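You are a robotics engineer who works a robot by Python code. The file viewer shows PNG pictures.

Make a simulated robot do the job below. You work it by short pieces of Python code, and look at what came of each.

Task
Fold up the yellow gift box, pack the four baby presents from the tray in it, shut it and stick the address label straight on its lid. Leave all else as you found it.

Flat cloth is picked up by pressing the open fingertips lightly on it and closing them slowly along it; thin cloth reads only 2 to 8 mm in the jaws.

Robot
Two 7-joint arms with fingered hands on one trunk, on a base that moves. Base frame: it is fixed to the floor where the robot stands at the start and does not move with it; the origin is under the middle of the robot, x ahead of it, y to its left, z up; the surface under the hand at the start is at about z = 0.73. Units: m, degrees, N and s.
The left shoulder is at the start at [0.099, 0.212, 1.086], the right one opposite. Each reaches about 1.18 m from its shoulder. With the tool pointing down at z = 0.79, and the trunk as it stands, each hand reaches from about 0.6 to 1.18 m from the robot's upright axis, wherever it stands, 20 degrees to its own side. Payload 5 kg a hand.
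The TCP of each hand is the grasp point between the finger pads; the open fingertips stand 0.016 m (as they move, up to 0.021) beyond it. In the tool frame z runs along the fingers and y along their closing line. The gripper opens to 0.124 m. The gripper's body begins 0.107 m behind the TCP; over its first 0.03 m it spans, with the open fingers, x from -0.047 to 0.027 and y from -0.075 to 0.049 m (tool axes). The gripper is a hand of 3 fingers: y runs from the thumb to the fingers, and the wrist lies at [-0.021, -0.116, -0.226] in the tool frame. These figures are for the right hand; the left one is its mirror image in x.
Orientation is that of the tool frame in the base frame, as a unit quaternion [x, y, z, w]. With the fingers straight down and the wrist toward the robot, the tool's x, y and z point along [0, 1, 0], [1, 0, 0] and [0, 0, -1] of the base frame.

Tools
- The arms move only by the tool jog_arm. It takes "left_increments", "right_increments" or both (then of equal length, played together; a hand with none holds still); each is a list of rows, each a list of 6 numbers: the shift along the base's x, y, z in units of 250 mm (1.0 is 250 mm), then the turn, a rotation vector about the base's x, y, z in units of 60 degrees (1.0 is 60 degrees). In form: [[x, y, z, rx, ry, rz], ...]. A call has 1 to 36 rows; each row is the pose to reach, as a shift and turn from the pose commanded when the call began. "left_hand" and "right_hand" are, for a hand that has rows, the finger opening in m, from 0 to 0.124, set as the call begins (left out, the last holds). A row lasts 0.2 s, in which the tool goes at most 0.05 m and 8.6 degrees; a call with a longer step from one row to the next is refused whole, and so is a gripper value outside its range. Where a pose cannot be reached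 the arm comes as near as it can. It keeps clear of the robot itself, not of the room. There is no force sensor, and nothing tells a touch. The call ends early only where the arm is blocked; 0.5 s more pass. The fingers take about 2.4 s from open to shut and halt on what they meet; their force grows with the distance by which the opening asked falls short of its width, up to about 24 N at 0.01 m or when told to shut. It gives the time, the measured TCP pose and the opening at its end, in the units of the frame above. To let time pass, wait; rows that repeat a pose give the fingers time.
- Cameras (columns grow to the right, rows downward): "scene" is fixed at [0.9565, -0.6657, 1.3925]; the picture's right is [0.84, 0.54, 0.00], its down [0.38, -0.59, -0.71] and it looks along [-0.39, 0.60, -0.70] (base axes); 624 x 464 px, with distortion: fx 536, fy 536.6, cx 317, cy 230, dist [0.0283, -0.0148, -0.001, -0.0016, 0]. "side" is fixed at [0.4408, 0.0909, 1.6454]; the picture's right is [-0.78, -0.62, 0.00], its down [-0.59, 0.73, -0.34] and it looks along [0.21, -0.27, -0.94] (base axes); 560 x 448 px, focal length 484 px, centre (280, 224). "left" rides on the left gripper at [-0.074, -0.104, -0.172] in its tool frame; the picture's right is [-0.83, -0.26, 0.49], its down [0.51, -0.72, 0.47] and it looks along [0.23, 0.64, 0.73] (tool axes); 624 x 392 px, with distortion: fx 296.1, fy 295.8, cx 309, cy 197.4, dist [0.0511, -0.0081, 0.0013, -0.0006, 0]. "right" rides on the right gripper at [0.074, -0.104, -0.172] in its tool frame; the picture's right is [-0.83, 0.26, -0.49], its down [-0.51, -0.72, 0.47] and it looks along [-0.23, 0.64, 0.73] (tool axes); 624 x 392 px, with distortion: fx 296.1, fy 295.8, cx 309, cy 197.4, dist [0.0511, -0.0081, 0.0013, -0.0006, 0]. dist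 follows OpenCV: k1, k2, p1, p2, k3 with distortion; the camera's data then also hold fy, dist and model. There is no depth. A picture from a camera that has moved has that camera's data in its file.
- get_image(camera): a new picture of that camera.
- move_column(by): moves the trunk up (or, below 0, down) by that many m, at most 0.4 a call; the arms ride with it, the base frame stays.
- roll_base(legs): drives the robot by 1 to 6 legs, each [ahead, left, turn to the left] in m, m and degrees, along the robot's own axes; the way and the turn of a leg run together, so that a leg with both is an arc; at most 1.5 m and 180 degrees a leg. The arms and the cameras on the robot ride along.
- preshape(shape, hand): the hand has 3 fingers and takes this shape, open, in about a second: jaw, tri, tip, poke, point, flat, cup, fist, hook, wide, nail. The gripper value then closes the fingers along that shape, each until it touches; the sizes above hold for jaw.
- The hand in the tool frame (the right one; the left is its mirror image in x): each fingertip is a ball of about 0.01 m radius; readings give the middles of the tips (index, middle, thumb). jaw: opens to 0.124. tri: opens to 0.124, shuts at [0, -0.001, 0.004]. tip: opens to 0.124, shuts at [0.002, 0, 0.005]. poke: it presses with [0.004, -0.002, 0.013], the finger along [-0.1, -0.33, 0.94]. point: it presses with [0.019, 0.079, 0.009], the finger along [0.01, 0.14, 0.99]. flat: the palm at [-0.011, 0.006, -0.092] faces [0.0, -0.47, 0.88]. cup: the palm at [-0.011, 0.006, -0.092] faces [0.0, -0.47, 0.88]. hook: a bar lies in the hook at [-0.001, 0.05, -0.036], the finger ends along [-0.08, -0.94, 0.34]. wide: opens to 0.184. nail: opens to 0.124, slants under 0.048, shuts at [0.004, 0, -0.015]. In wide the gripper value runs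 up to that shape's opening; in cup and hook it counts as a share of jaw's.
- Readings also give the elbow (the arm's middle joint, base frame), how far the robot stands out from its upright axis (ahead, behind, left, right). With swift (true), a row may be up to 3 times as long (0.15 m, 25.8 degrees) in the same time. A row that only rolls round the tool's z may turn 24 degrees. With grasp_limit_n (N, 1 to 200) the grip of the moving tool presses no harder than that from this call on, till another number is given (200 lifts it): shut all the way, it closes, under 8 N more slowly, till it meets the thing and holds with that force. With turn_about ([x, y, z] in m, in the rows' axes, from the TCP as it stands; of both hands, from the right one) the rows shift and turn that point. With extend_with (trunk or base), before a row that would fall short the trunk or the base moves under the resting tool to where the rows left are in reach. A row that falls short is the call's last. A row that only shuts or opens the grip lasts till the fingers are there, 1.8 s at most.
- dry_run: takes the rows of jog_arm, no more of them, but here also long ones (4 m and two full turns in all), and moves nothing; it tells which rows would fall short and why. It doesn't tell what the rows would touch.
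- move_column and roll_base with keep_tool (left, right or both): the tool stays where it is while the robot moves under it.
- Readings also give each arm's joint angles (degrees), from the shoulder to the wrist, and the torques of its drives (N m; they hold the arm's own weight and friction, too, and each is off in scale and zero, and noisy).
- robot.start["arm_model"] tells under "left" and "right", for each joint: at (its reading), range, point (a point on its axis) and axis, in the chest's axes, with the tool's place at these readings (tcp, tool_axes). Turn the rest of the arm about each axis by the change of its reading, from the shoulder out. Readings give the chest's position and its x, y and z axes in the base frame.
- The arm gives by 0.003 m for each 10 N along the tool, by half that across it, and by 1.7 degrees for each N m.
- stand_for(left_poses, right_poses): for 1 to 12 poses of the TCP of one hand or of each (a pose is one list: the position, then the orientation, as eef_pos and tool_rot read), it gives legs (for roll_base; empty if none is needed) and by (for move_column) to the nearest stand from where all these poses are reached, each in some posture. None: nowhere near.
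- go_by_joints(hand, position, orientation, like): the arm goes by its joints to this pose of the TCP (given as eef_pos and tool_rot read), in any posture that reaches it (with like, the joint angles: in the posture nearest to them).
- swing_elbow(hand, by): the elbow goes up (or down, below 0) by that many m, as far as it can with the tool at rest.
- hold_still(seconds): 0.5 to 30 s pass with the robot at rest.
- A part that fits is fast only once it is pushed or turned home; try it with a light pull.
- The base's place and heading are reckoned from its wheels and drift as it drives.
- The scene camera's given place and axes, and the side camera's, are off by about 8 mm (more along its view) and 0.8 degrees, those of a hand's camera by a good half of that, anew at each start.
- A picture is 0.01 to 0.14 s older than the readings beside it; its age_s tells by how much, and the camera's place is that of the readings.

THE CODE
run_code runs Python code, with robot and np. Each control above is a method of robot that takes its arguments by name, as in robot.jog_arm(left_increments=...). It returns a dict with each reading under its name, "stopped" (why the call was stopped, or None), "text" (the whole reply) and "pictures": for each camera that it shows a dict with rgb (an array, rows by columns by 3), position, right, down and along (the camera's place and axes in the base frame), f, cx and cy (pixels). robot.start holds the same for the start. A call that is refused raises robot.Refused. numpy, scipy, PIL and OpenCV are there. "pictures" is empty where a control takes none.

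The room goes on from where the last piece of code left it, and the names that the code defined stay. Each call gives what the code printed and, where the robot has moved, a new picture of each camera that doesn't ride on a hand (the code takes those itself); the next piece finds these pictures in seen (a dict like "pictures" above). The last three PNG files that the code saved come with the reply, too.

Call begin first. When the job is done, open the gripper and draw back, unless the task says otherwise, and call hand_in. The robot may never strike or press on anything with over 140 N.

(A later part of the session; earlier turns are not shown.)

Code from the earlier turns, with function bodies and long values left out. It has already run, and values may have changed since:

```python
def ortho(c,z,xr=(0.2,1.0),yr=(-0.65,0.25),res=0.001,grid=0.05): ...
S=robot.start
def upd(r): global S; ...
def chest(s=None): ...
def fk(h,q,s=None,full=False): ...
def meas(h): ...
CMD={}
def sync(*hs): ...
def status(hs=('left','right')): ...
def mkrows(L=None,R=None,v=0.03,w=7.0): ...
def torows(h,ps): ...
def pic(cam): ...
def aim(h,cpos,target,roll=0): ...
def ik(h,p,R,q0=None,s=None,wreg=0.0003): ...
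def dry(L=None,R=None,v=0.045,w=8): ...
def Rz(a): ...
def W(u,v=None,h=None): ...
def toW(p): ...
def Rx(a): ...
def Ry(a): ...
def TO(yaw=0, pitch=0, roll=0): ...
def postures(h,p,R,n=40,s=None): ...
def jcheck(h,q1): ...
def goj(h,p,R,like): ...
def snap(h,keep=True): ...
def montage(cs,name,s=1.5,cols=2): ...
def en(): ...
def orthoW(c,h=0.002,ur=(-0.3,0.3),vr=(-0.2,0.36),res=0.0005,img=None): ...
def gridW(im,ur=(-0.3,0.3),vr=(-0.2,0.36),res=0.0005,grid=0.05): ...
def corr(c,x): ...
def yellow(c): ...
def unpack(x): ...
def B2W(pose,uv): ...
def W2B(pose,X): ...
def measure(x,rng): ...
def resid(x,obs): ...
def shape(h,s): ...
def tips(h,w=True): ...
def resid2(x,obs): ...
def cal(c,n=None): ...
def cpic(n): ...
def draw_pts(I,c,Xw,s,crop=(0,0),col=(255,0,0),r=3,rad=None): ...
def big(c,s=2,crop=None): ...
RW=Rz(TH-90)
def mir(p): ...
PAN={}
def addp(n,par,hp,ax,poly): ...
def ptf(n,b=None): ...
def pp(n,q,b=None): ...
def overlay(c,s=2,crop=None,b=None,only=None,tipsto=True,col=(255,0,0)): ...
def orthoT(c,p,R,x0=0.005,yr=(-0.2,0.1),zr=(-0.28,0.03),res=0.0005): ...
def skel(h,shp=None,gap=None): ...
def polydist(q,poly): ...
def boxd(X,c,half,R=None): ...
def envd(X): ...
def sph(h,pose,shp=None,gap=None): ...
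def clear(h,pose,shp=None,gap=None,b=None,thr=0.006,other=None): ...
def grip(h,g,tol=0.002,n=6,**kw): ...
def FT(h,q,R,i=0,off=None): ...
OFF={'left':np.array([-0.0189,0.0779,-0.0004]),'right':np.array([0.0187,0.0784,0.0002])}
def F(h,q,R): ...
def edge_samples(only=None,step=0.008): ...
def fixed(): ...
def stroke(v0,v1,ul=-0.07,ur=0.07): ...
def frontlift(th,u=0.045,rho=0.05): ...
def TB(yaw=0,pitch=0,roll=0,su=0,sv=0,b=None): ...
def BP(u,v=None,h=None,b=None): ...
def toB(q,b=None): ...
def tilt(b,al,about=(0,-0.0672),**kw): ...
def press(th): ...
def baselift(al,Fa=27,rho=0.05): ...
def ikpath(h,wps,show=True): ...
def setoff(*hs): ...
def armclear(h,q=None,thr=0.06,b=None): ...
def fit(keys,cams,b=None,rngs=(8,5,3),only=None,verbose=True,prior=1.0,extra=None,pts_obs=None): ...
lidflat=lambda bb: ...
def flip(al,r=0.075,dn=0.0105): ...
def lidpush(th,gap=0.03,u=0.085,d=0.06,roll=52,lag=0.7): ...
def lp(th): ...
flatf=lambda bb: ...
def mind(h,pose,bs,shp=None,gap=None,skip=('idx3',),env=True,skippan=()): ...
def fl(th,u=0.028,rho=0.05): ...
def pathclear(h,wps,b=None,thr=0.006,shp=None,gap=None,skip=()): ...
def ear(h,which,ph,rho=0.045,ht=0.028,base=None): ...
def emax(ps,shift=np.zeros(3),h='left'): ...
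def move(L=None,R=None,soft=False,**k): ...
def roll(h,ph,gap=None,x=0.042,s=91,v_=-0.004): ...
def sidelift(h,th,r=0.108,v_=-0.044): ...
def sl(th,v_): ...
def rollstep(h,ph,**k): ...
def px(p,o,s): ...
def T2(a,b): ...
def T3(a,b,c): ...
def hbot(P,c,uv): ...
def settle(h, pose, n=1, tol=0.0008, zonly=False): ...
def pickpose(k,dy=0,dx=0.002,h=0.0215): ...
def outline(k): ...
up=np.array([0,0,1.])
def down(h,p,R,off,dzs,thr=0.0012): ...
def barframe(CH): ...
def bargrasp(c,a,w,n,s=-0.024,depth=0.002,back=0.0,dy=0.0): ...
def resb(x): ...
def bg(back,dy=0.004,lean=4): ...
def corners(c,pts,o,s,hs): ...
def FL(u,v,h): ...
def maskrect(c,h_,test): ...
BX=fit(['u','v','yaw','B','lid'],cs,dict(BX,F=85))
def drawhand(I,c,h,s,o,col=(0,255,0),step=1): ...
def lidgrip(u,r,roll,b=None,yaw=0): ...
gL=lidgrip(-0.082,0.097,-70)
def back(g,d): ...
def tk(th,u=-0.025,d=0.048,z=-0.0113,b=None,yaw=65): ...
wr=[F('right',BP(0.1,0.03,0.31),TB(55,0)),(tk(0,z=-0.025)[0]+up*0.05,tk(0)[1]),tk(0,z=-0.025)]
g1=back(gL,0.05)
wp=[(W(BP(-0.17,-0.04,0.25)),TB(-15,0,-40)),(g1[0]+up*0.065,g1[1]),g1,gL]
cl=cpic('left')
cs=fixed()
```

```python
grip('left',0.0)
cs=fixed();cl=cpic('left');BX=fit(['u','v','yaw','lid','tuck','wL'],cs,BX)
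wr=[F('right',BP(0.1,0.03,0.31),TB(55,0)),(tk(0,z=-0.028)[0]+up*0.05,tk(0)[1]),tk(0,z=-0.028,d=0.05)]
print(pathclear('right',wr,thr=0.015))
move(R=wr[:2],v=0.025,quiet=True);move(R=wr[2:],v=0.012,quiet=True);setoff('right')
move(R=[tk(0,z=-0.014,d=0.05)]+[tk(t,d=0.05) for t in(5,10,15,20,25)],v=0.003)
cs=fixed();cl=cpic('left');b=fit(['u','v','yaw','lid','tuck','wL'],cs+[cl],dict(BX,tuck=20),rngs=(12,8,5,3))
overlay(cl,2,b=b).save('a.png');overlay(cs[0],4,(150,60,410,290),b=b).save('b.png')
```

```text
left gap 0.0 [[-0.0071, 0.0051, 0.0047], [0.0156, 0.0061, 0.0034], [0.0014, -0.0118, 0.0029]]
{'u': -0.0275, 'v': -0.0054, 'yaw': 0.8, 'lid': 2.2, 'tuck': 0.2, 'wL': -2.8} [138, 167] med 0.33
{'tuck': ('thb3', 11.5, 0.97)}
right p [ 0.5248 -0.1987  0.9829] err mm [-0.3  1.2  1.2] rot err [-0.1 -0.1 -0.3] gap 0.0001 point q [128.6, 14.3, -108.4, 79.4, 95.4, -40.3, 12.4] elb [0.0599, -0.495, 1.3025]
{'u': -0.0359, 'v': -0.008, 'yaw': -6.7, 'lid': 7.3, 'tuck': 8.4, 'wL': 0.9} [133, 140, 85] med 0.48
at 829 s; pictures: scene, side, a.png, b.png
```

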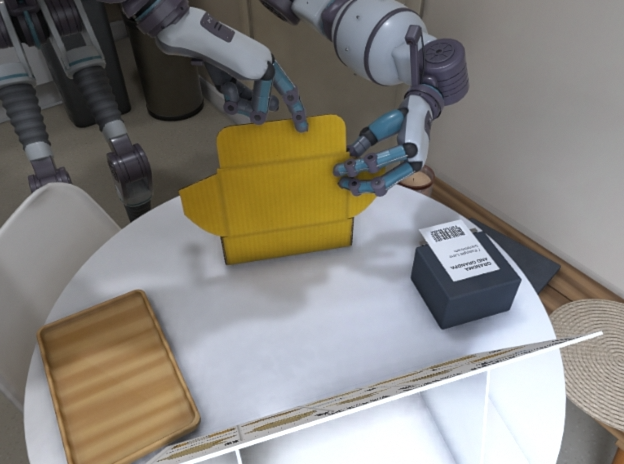

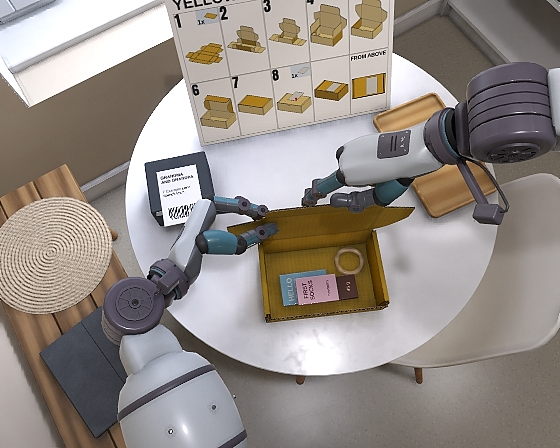

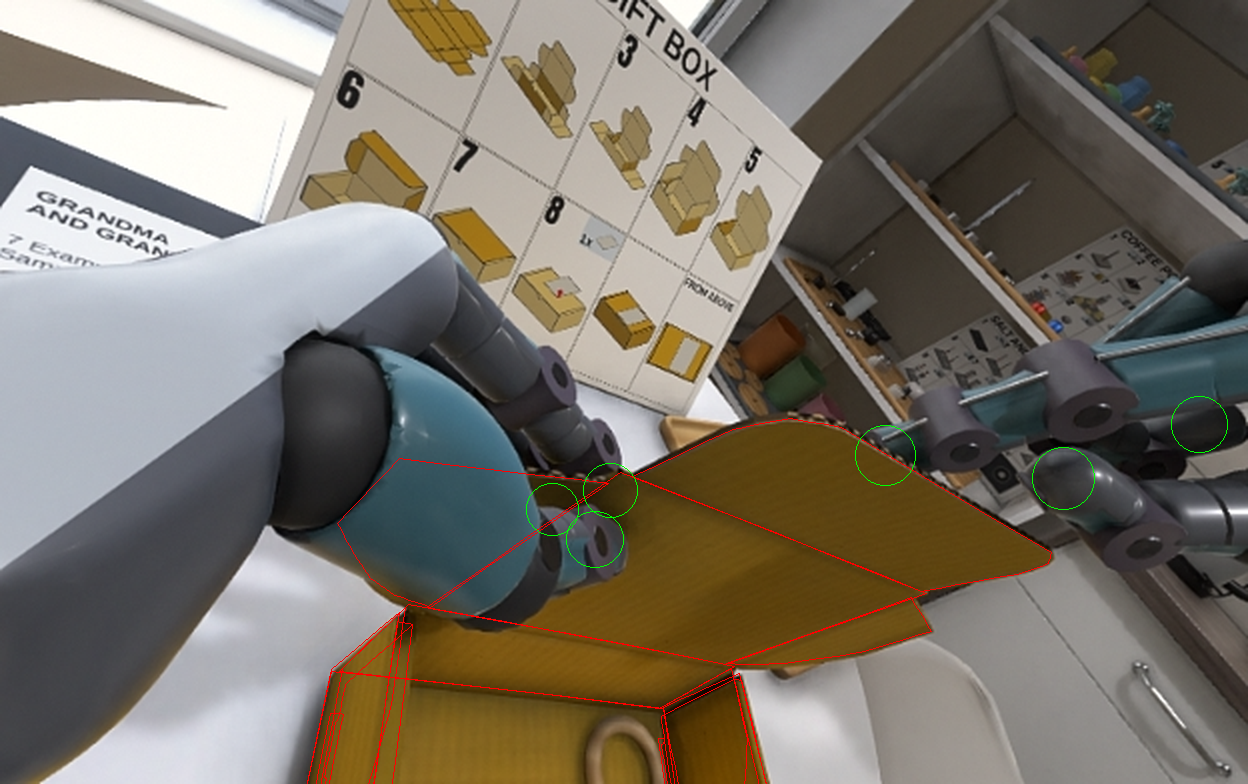

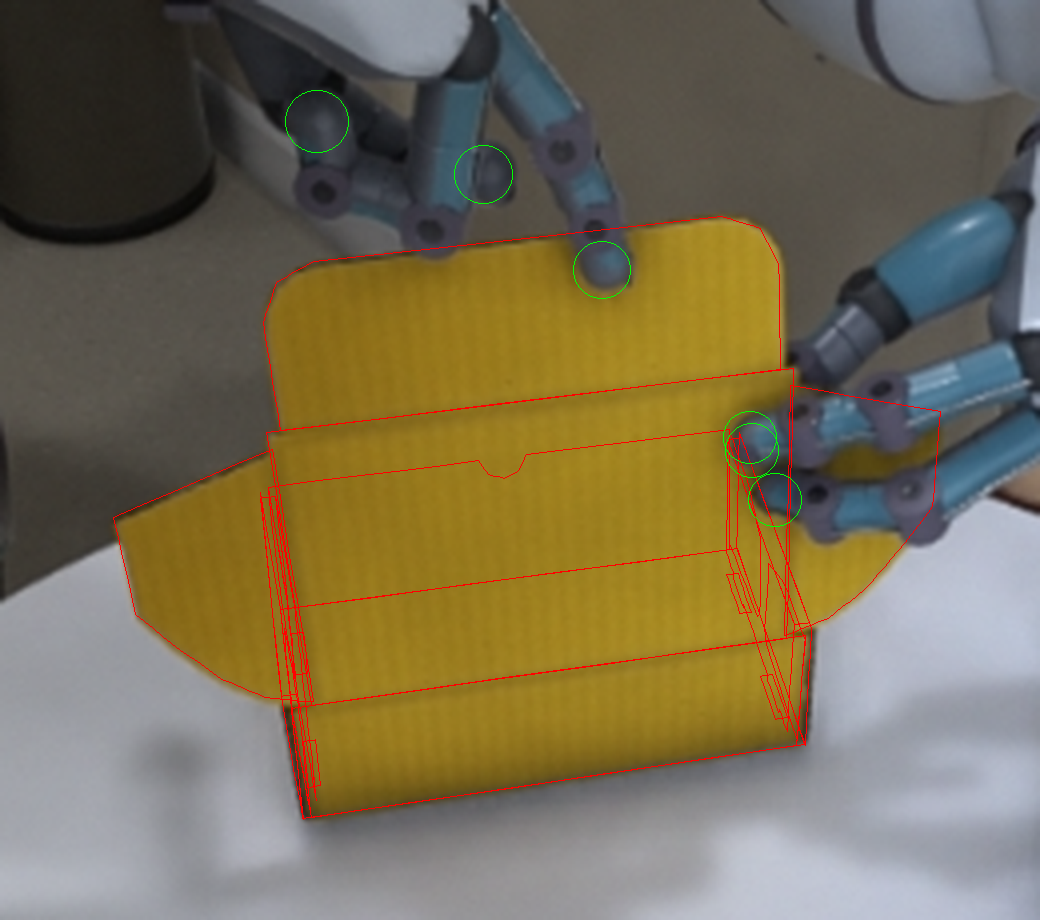

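```python
BX=b
move(R=[tk(0,z=-0.022,d=0.05)],v=0.004,quiet=True)
cs=fixed();cl=cpic('left');BX=fit(['u','v','yaw','lid','tuck','wL'],cs+[cl],BX,rngs=(8,5,3))
U=-0.079;D=0.046
t0=BX['tuck']
print(clear('right',tk(0,u=U,d=D,z=-0.02),thr=0.01,other=(meas('left'),)),clear('right',tk(96,u=U,d=D),b=dict(BX,tuck=96),thr=0.01,other=(meas('left'),)))
move(R=[tk(t0,u=U,z=-0.02,d=D)],v=0.01,quiet=True)
move(R=[tk(t,u=U,d=D) for t in np.arange(t0,t0+31,5)],v=0.003,quiet=True)
cs=fixed();cl=cpic('left');b=fit(['u','v','yaw','lid','tuck','wL'],cs+[cl],dict(BX,tuck=t0+18),rngs=(12,8,5,3))
overlay(cl,2,b=b).save('a.png');overlay(cs[0],4,(150,60,410,290),b=b).save('b.png')
```

```text
{'u': -0.0385, 'v': -0.0129, 'yaw': -6.6, 'lid': 3.2, 'tuck': 2.2, 'wL': 1.0} [134, 157, 77] med 0.36
{'tuck': ('thb3', 6.6)} {'tuck': ('idx3', 1.7), 'hand': ('idx3', 'thb2', 22.1)}
{'u': -0.036, 'v': -0.0009, 'yaw': -5.6, 'lid': 11.3, 'tuck': 14.3, 'wL': -0.7} [136, 108, 75] med 0.31
at 835 s; pictures: scene, side, a.png, b.png
```

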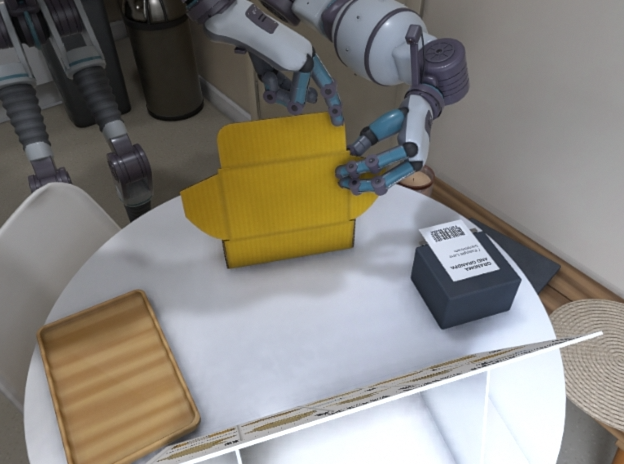

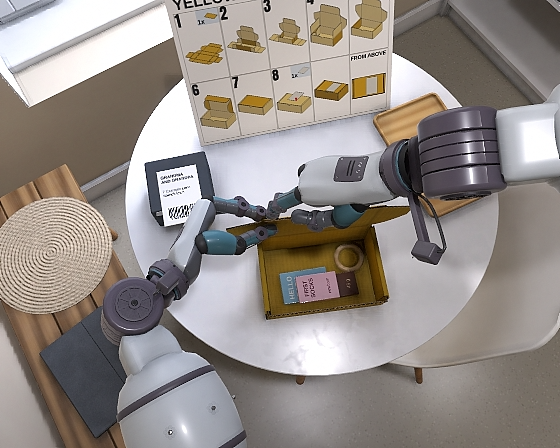

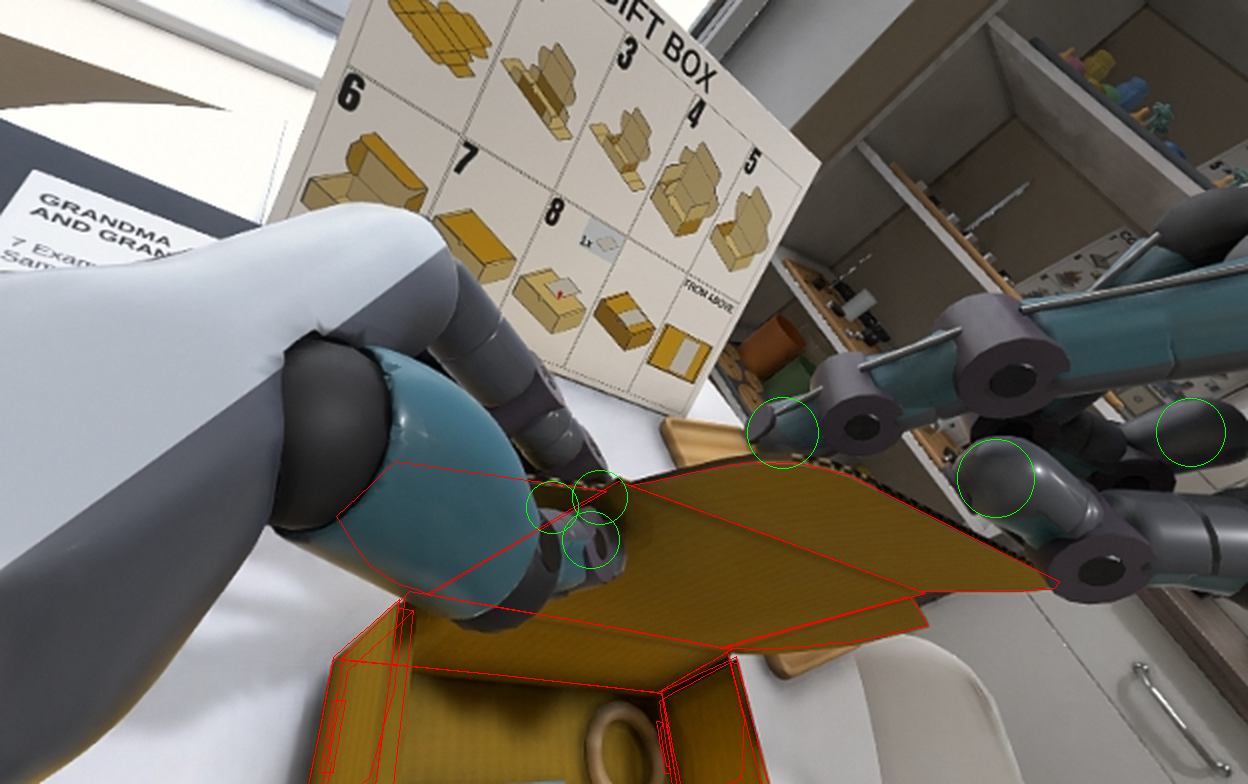

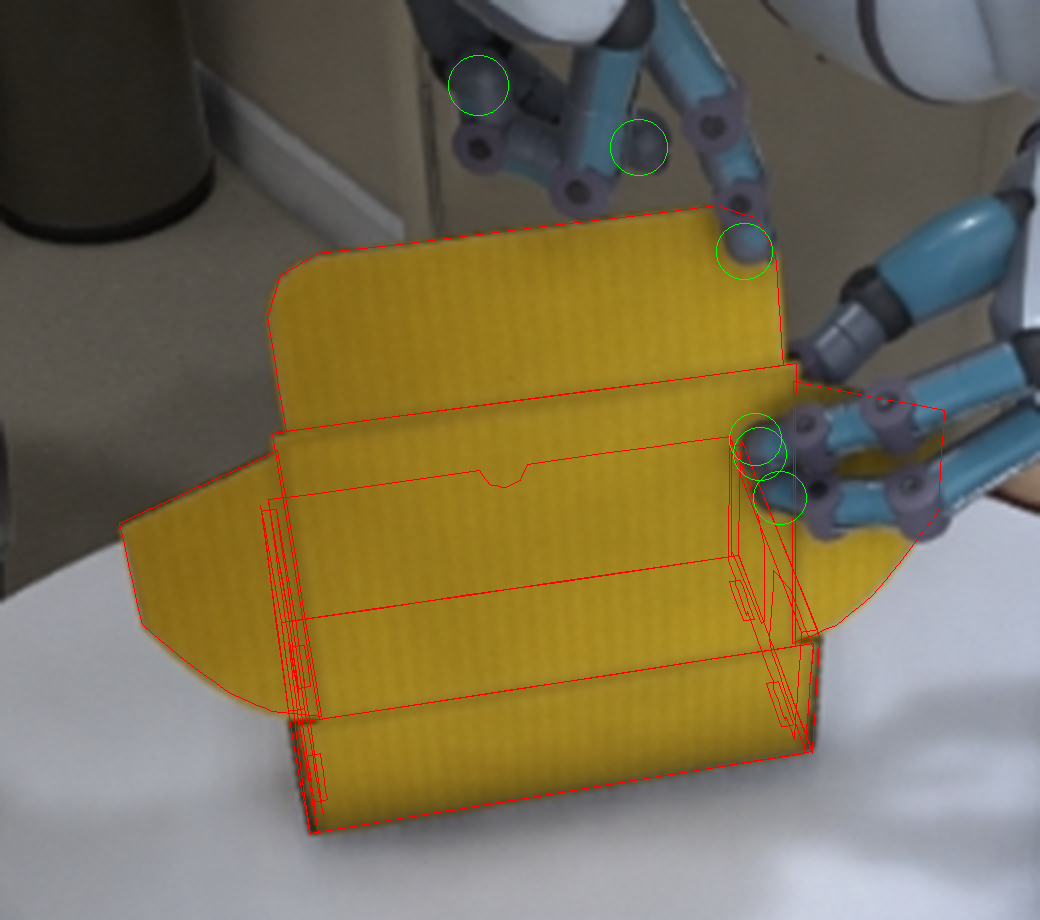

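```python
def tipangle(b,h='right'):
    R_,t_=ptf('lid',b);q=(tips(h)[0]-t_)@R_
    y=q[1]-0.2665;z=q[2];rr=np.hypot(y,z)
    return np.degrees(np.arctan2(z,y)+np.arcsin(0.0113/rr)),np.sqrt(rr**2-0.0113**2),q[0]
BX=b
for it in range(3):
    t0=BX['tuck'];print(np.round(tipangle(BX),3))
    move(R=[tk(t,u=U,d=D) for t in np.arange(t0+6,t0+24,4)],v=0.004,quiet=True)
    cs=fixed();cl=cpic('left');BX=fit(['u','v','yaw','lid','tuck','wL'],cs+[cl],dict(BX,tuck=t0+16),rngs=(12,8,5,3))
    if BX['lid']>22: break
overlay(cl,2).save('a.png');overlay(cs[0],4,(150,60,410,290)).save('b.png')
```

```text
[12.439  0.047 -0.078]
{'u': -0.0352, 'v': 0.0036, 'yaw': -6.1, 'lid': 15.1, 'tuck': 23.9, 'wL': -0.4} [138, 102, 66] med 0.36
[23.921  0.047 -0.079]
{'u': -0.0353, 'v': 0.0052, 'yaw': -6.2, 'lid': 15.1, 'tuck': 37.9, 'wL': -0.7} [142, 87, 50] med 0.31
[41.014  0.051 -0.079]
{'u': -0.0349, 'v': 0.0053, 'yaw': -6.2, 'lid': 15.6, 'tuck': 47.5, 'wL': -0.4} [141, 85, 41] med 0.27
at 839 s; pictures: scene, side, a.png, b.png
```

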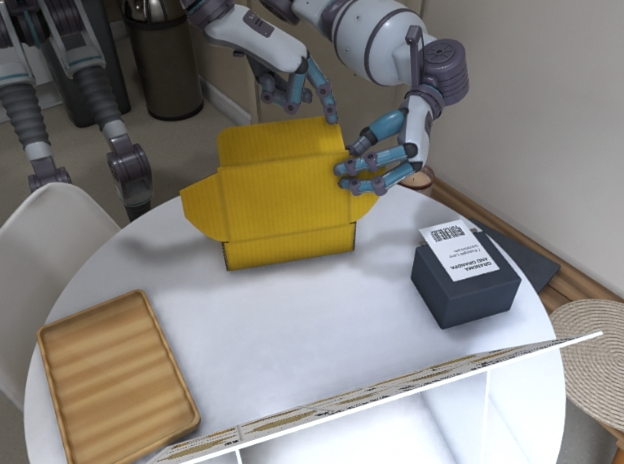

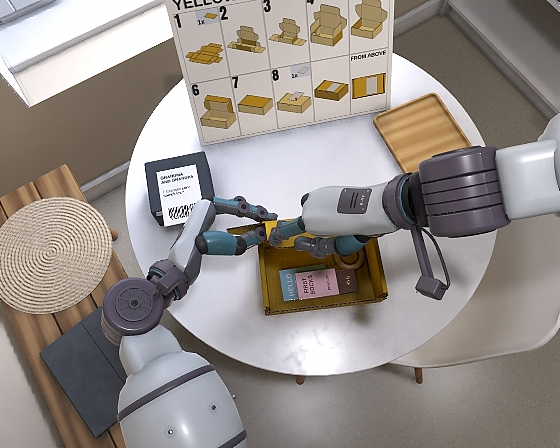

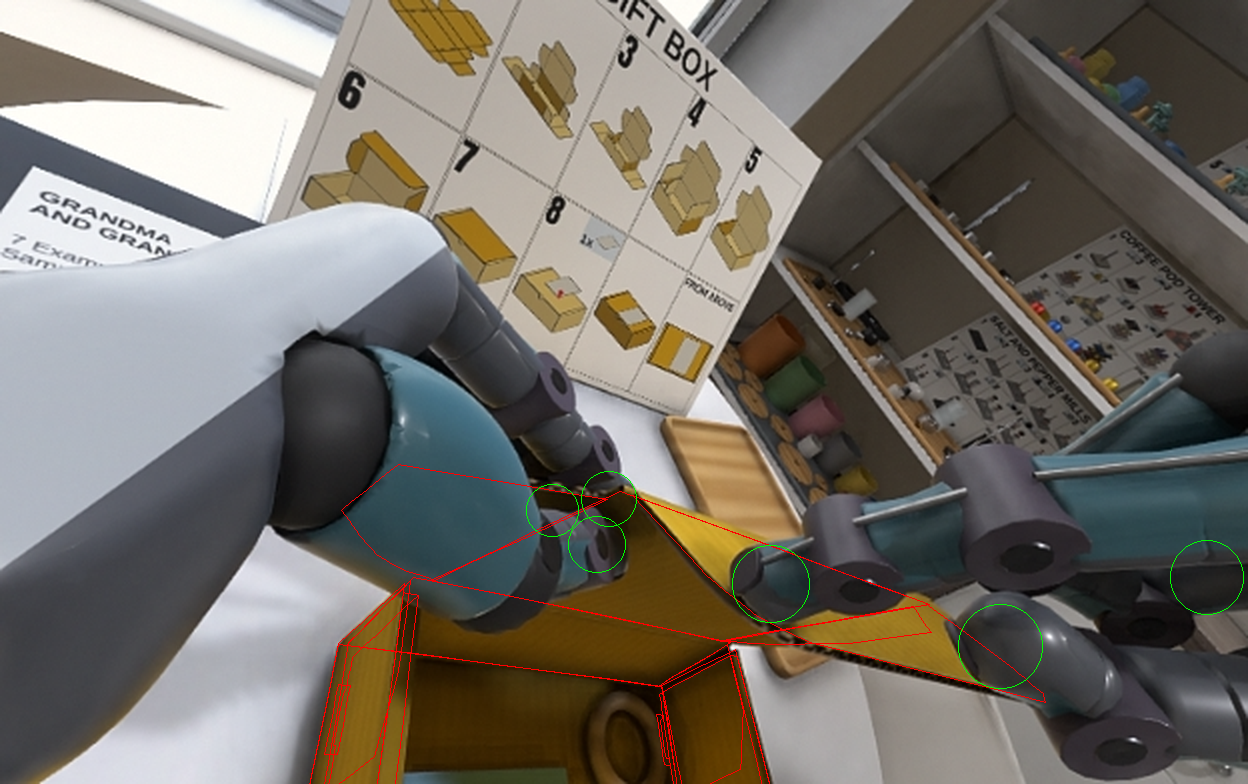

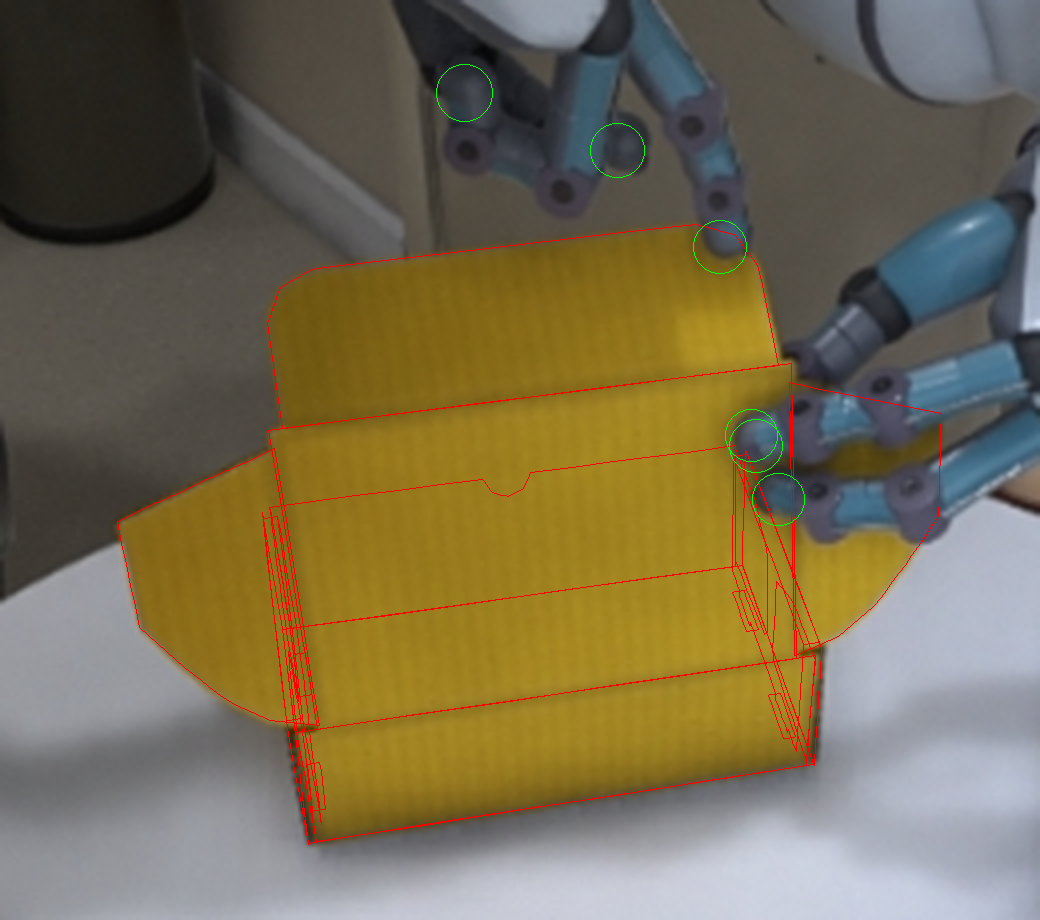

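```python
print(np.round(tipangle(BX),3),S['right_fingertips'])
print(clear('left',meas('left'),b=dict(BX,tuck=97),thr=0.012))
t0=BX['tuck']
move(R=[tk(t0-2,u=U,d=0.046),tk(t0-2,u=-0.07,d=0.039)],v=0.004,quiet=True)
U=-0.07;D=0.039
for it in range(4):
    t0=BX['tuck'];t1=min(t0+24,104)
    move(R=[tk(t,u=U,d=D) for t in np.linspace(t0+6,t1,5)],v=0.004,quiet=True)
    cs=fixed();cl=cpic('left');BX=fit(['u','v','yaw','lid','tuck','wL'],cs+[cl],dict(BX,tuck=t1-8),rngs=(12,8,5,3));print(t1,np.round(tipangle(BX),3))
    if BX['lid']>24 or BX['tuck']>92 or t1>=104: break
overlay(cl,2).save('a.png');overlay(cs[0],4,(150,60,410,290)).save('b.png');overlay(cs[1],4,(170,140,430,340)).save('c.png')
```

```text
[54.133  0.047 -0.078] [[0.0188, 0.0769, -0.0001], [-0.0132, -0.0079, -0.0703], [0.0233, 0.037, -0.0329]]
{'lid': ('thb3', -8.8), 'tuck': ('thb2', 5.0), 'wL': ('thb3', -4.5)}
{'u': -0.0324, 'v': 0.0033, 'yaw': -4.2, 'lid': 11.9, 'tuck': 66.8, 'wL': -1.5} [143, 88, 49] med 0.29
71.49389741473053 [73.487  0.044 -0.071]
{'u': -0.032, 'v': 0.0023, 'yaw': -3.0, 'lid': 9.4, 'tuck': 81.7, 'wL': -0.2} [140, 98, 47] med 0.33
90.76976899592788 [87.229  0.044 -0.07 ]
{'u': -0.0313, 'v': 0.0004, 'yaw': -2.2, 'lid': 7.4, 'tuck': 91.3, 'wL': -1.7} [135, 105, 44] med 0.33
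104 [99.019  0.043 -0.07 ]
at 846 s; pictures: scene, side, a.png, b.png, c.png
```

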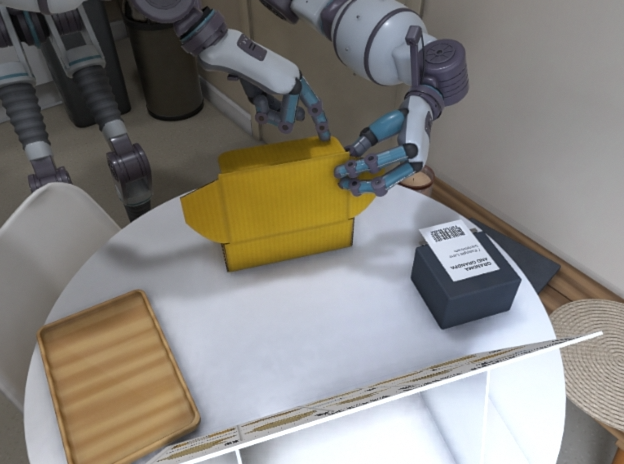

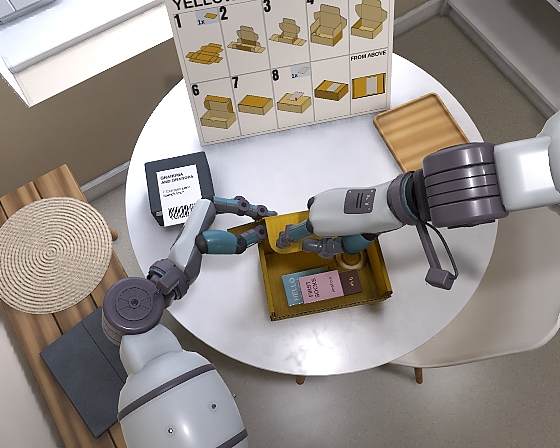

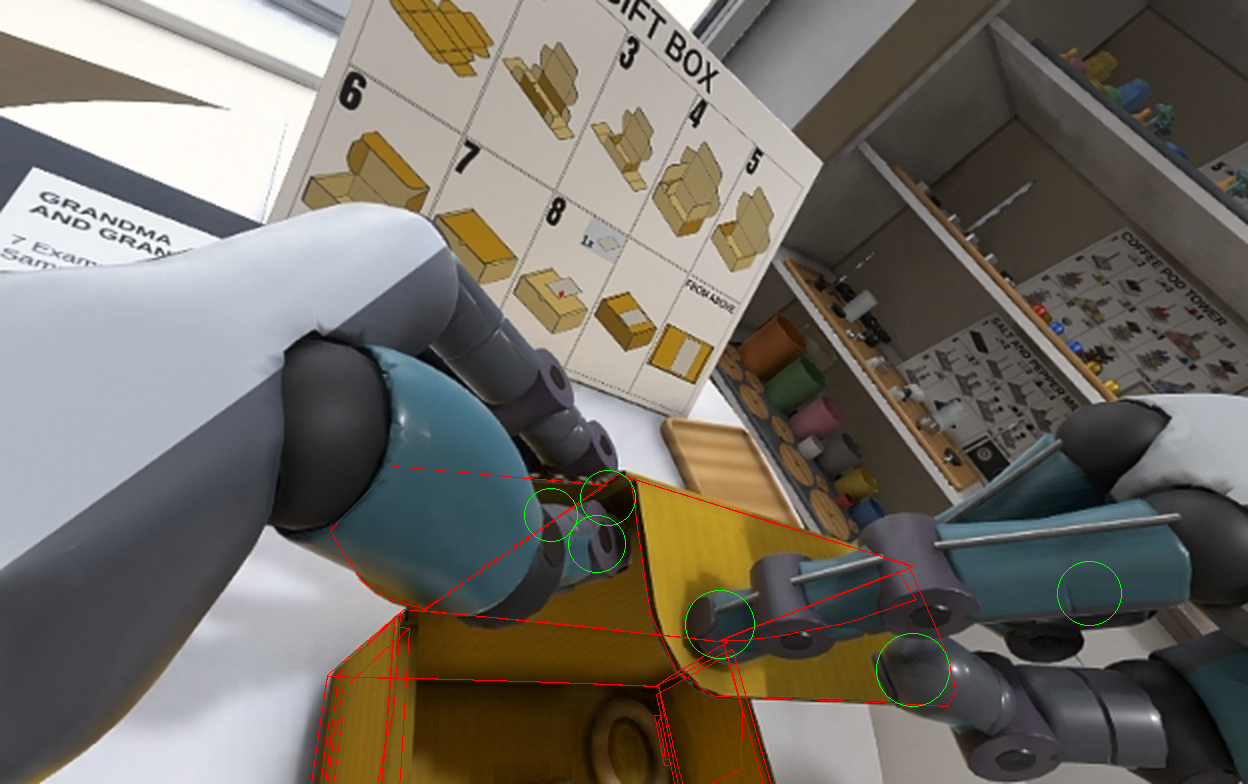

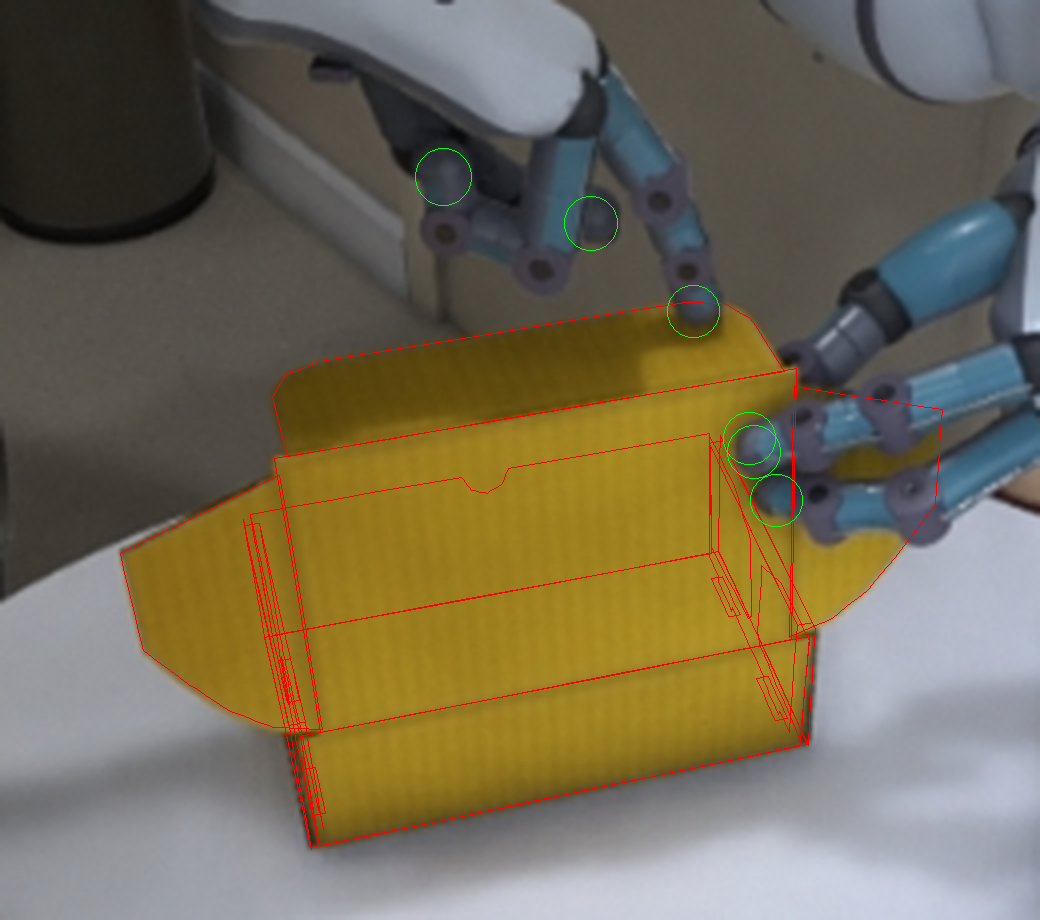

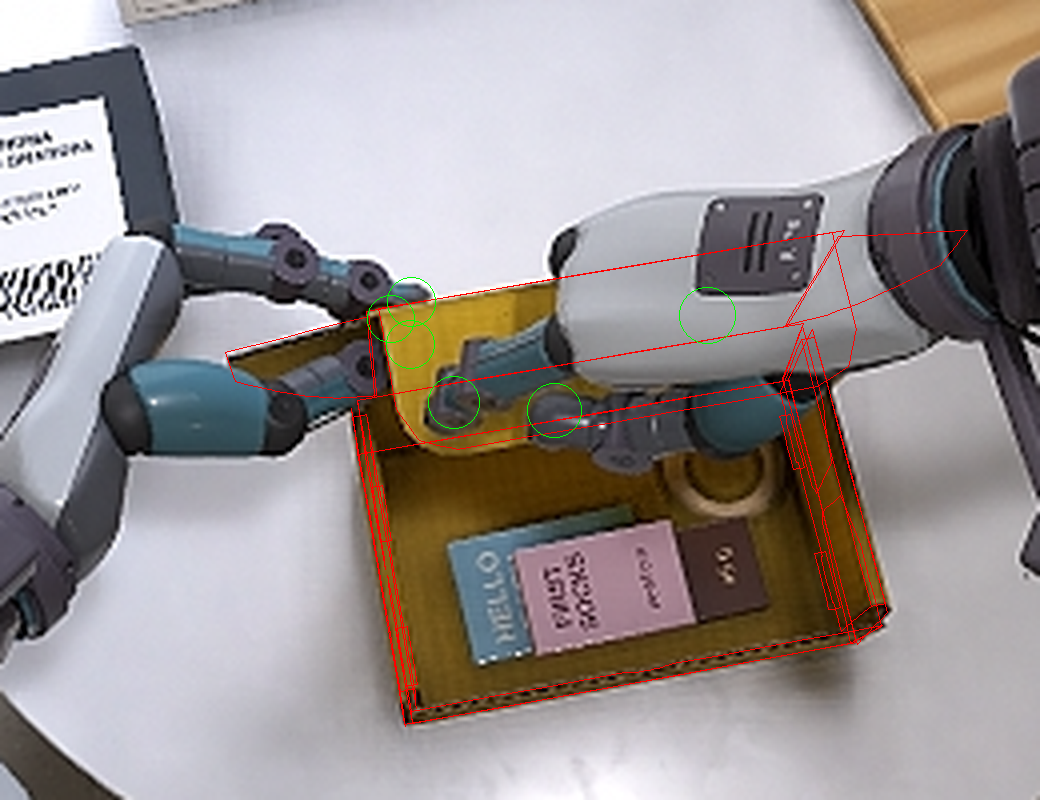

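```python
move(R=[tk(t,u=U,d=D) for t in (107,110)],v=0.003,quiet=True)
upd(robot.hold_still(seconds=3))
cs=fixed();cl=cpic('left');BX=fit(['u','v','yaw','lid','tuck','wL'],cs+[cl],dict(BX,tuck=97),rngs=(8,5,3))
move(R=[tk(t,u=U,d=D+0.003) for t in (100,90,80,70,60,50)],v=0.006,quiet=True)
move(R=[(CMD['right'][0]+up*0.05,CMD['right'][1]),F('right',BP(0.2,0.0,0.28),TB(60,0))],v=0.025,quiet=True)
upd(robot.hold_still(seconds=1))
cs=fixed();cl=cpic('left');BX=fit(['u','v','yaw','lid','tuck','wL'],cs+[cl],dict(BX,tuck=72,lid=4),rngs=(12,8,5,3))
overlay(cl,2).save('a.png');overlay(cs[1],4,(170,140,430,340)).save('c.png')
```

```text
{'u': -0.0313, 'v': -0.0002, 'yaw': -2.2, 'lid': 6.7, 'tuck': 98.6, 'wL': 0.1} [135, 107, 41] med 0.27
{'u': -0.0324, 'v': -0.0114, 'yaw': -3.4, 'lid': 1.1, 'tuck': 71.3, 'wL': 2.0} [127, 173, 41] med 0.36
at 857 s; pictures: scene, side, a.png, c.png
```

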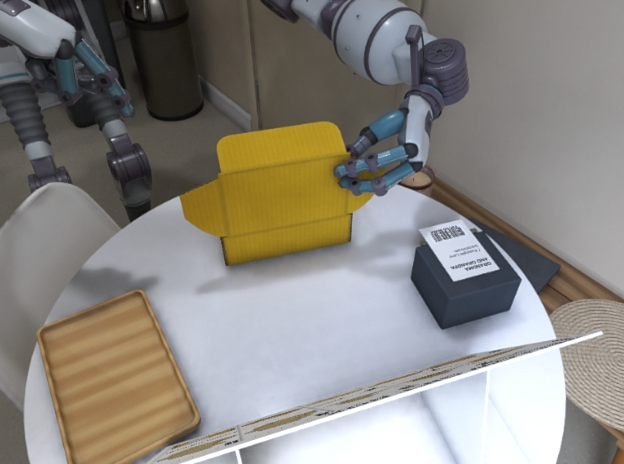

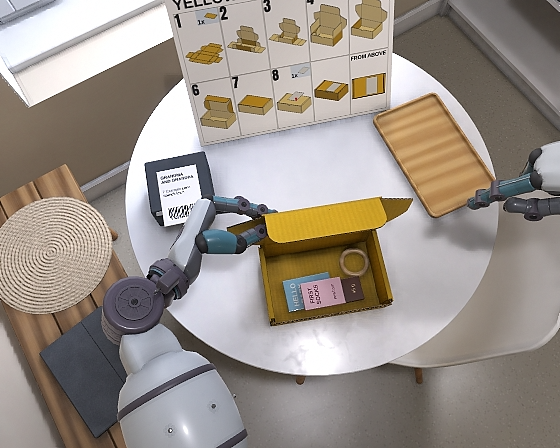

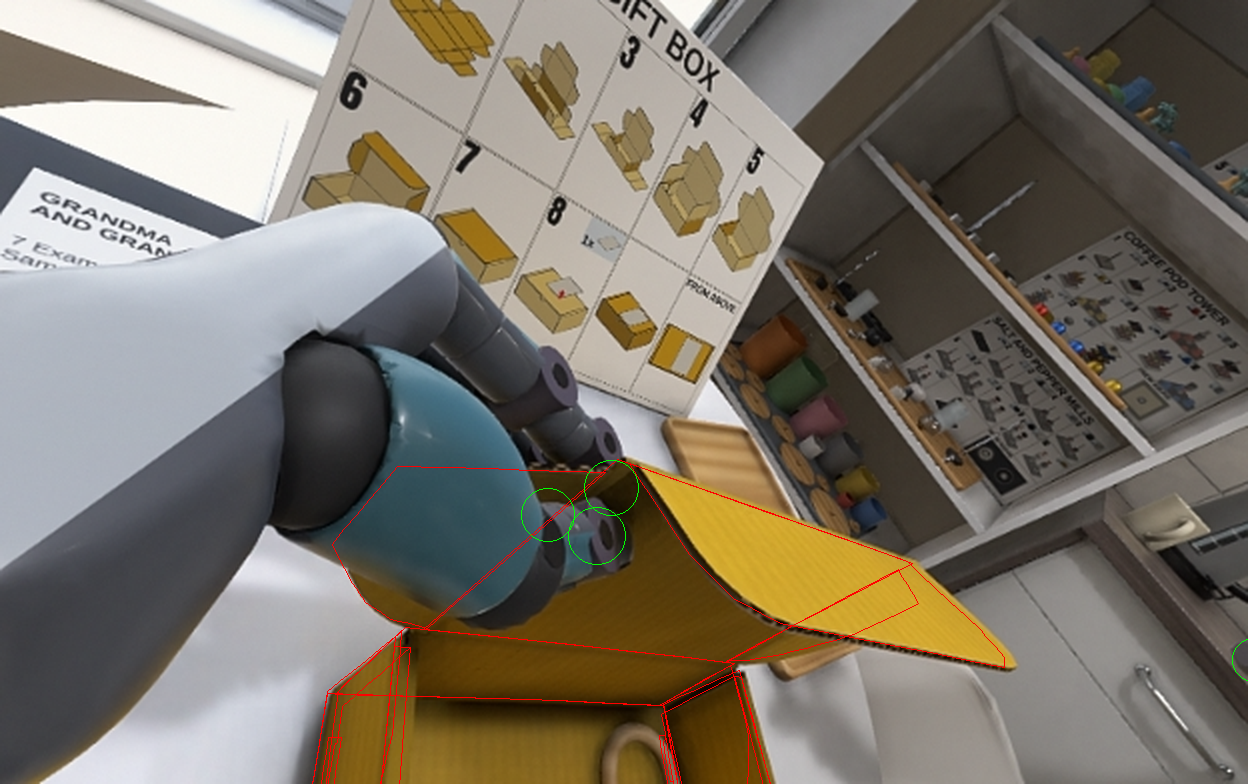

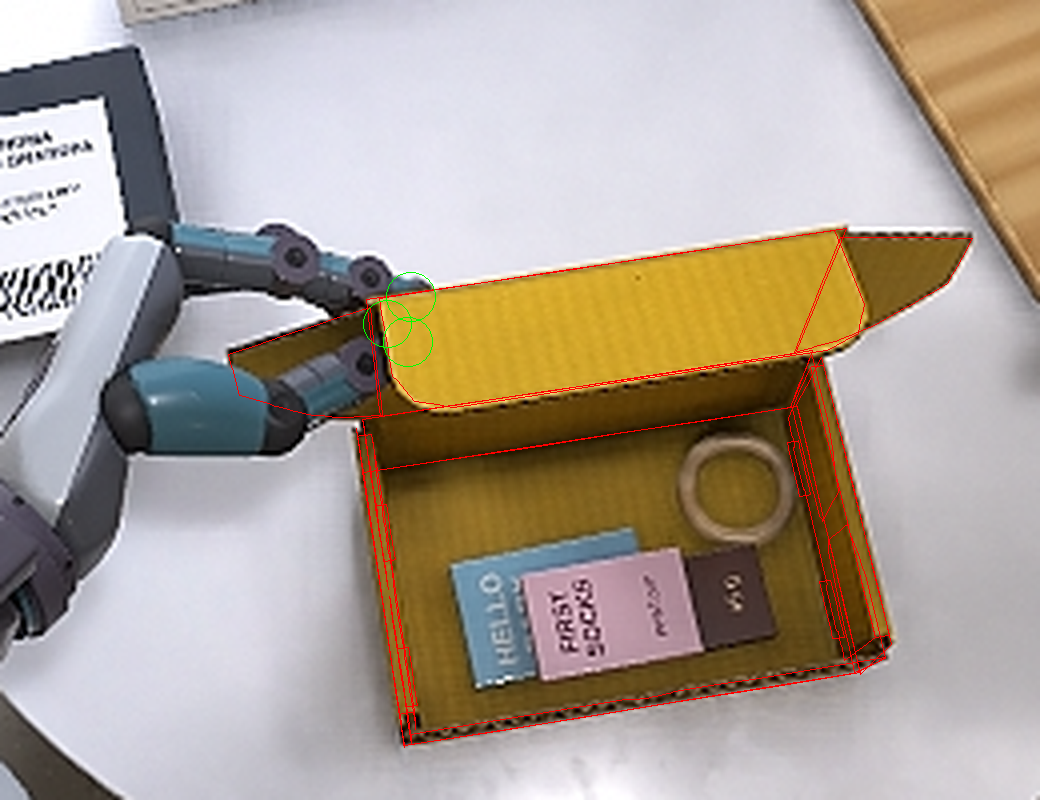

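```python
grip('left',0.035)
g0=CMD['left'];g1=back(g0,0.055)
wp=[g1,(g1[0]+up*0.06,g1[1]),(W(BP(-0.17,-0.08,0.24)),TB(-15,0,-35))]
print(pathclear('left',wp,thr=0.01))
move(L=wp[:1],v=0.01,quiet=True);move(L=wp[1:],v=0.02,w=5,quiet=True)
cs=fixed();cl=cpic('left');BX=fit(['u','v','yaw','B','lid','tuck','wL','wR'],cs,BX);BX=fit(['F'],cs+[cl],BX);RB=RW*Rz(BX['yaw'])
overlay(cl,2).save('a.png');overlay(cs[1],4,(190,150,450,350)).save('c.png')
def fronthold(u,h=0.048,yaw=0):
    q=pp('F',np.array([[u,-0.0672-h,0.0]]),BX)[0]
    R=TB(yaw,0,0,su=90-BX['F']);return W(q)-R.apply([0,0,0.004]),R
gH=fronthold(0.055);print(toB(toW(gH[0])),gH[1].apply([0,0,1])@RB.as_matrix())
wp=[(gH[0]+up*0.09+RB.apply([-0.04,-0.03,0]),gH[1]),(gH[0]+up*0.05,gH[1]),gH]
print(pathclear('left',wp,gap=0.022,thr=0.02));ikpath('left',wp);print([round(emax(p)[0],3) for p in wp])
```

```text
left gap 0.0359 [[-0.0089, 0.026, 0.0043], [0.0161, 0.0274, 0.0048], [-0.0003, -0.0278, 0.0035]]
{}
{'u': -0.0328, 'v': -0.0111, 'yaw': -3.1, 'B': 85.1, 'lid': 3.4, 'tuck': 69.5, 'wL': 1.4, 'wR': 1.2} [160, 199] med 0.28
{'F': 83.8} [160, 199, 134] med 0.25
[ 0.055  -0.0728  0.0532] [-0.      0.108  -0.9942]
{'F': ('thb3', 7.5, 0.91)}
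   [ 54.  56. -31. 122.  41. -68.  32.] 0.0 0.0 [-0.27 -0.63  0.25] {}
   [ 55.  49. -36. 119.  34. -69.  33.] 0.0 0.0 [-0.23 -0.6   0.22] {}
   [ 52.  48. -37. 116.  31. -64.  33.] 0.0 0.0 [-0.22 -0.61  0.2 ] {}
[0.519, 0.484, 0.477]
at 864 s; pictures: scene, side, a.png, c.png
```

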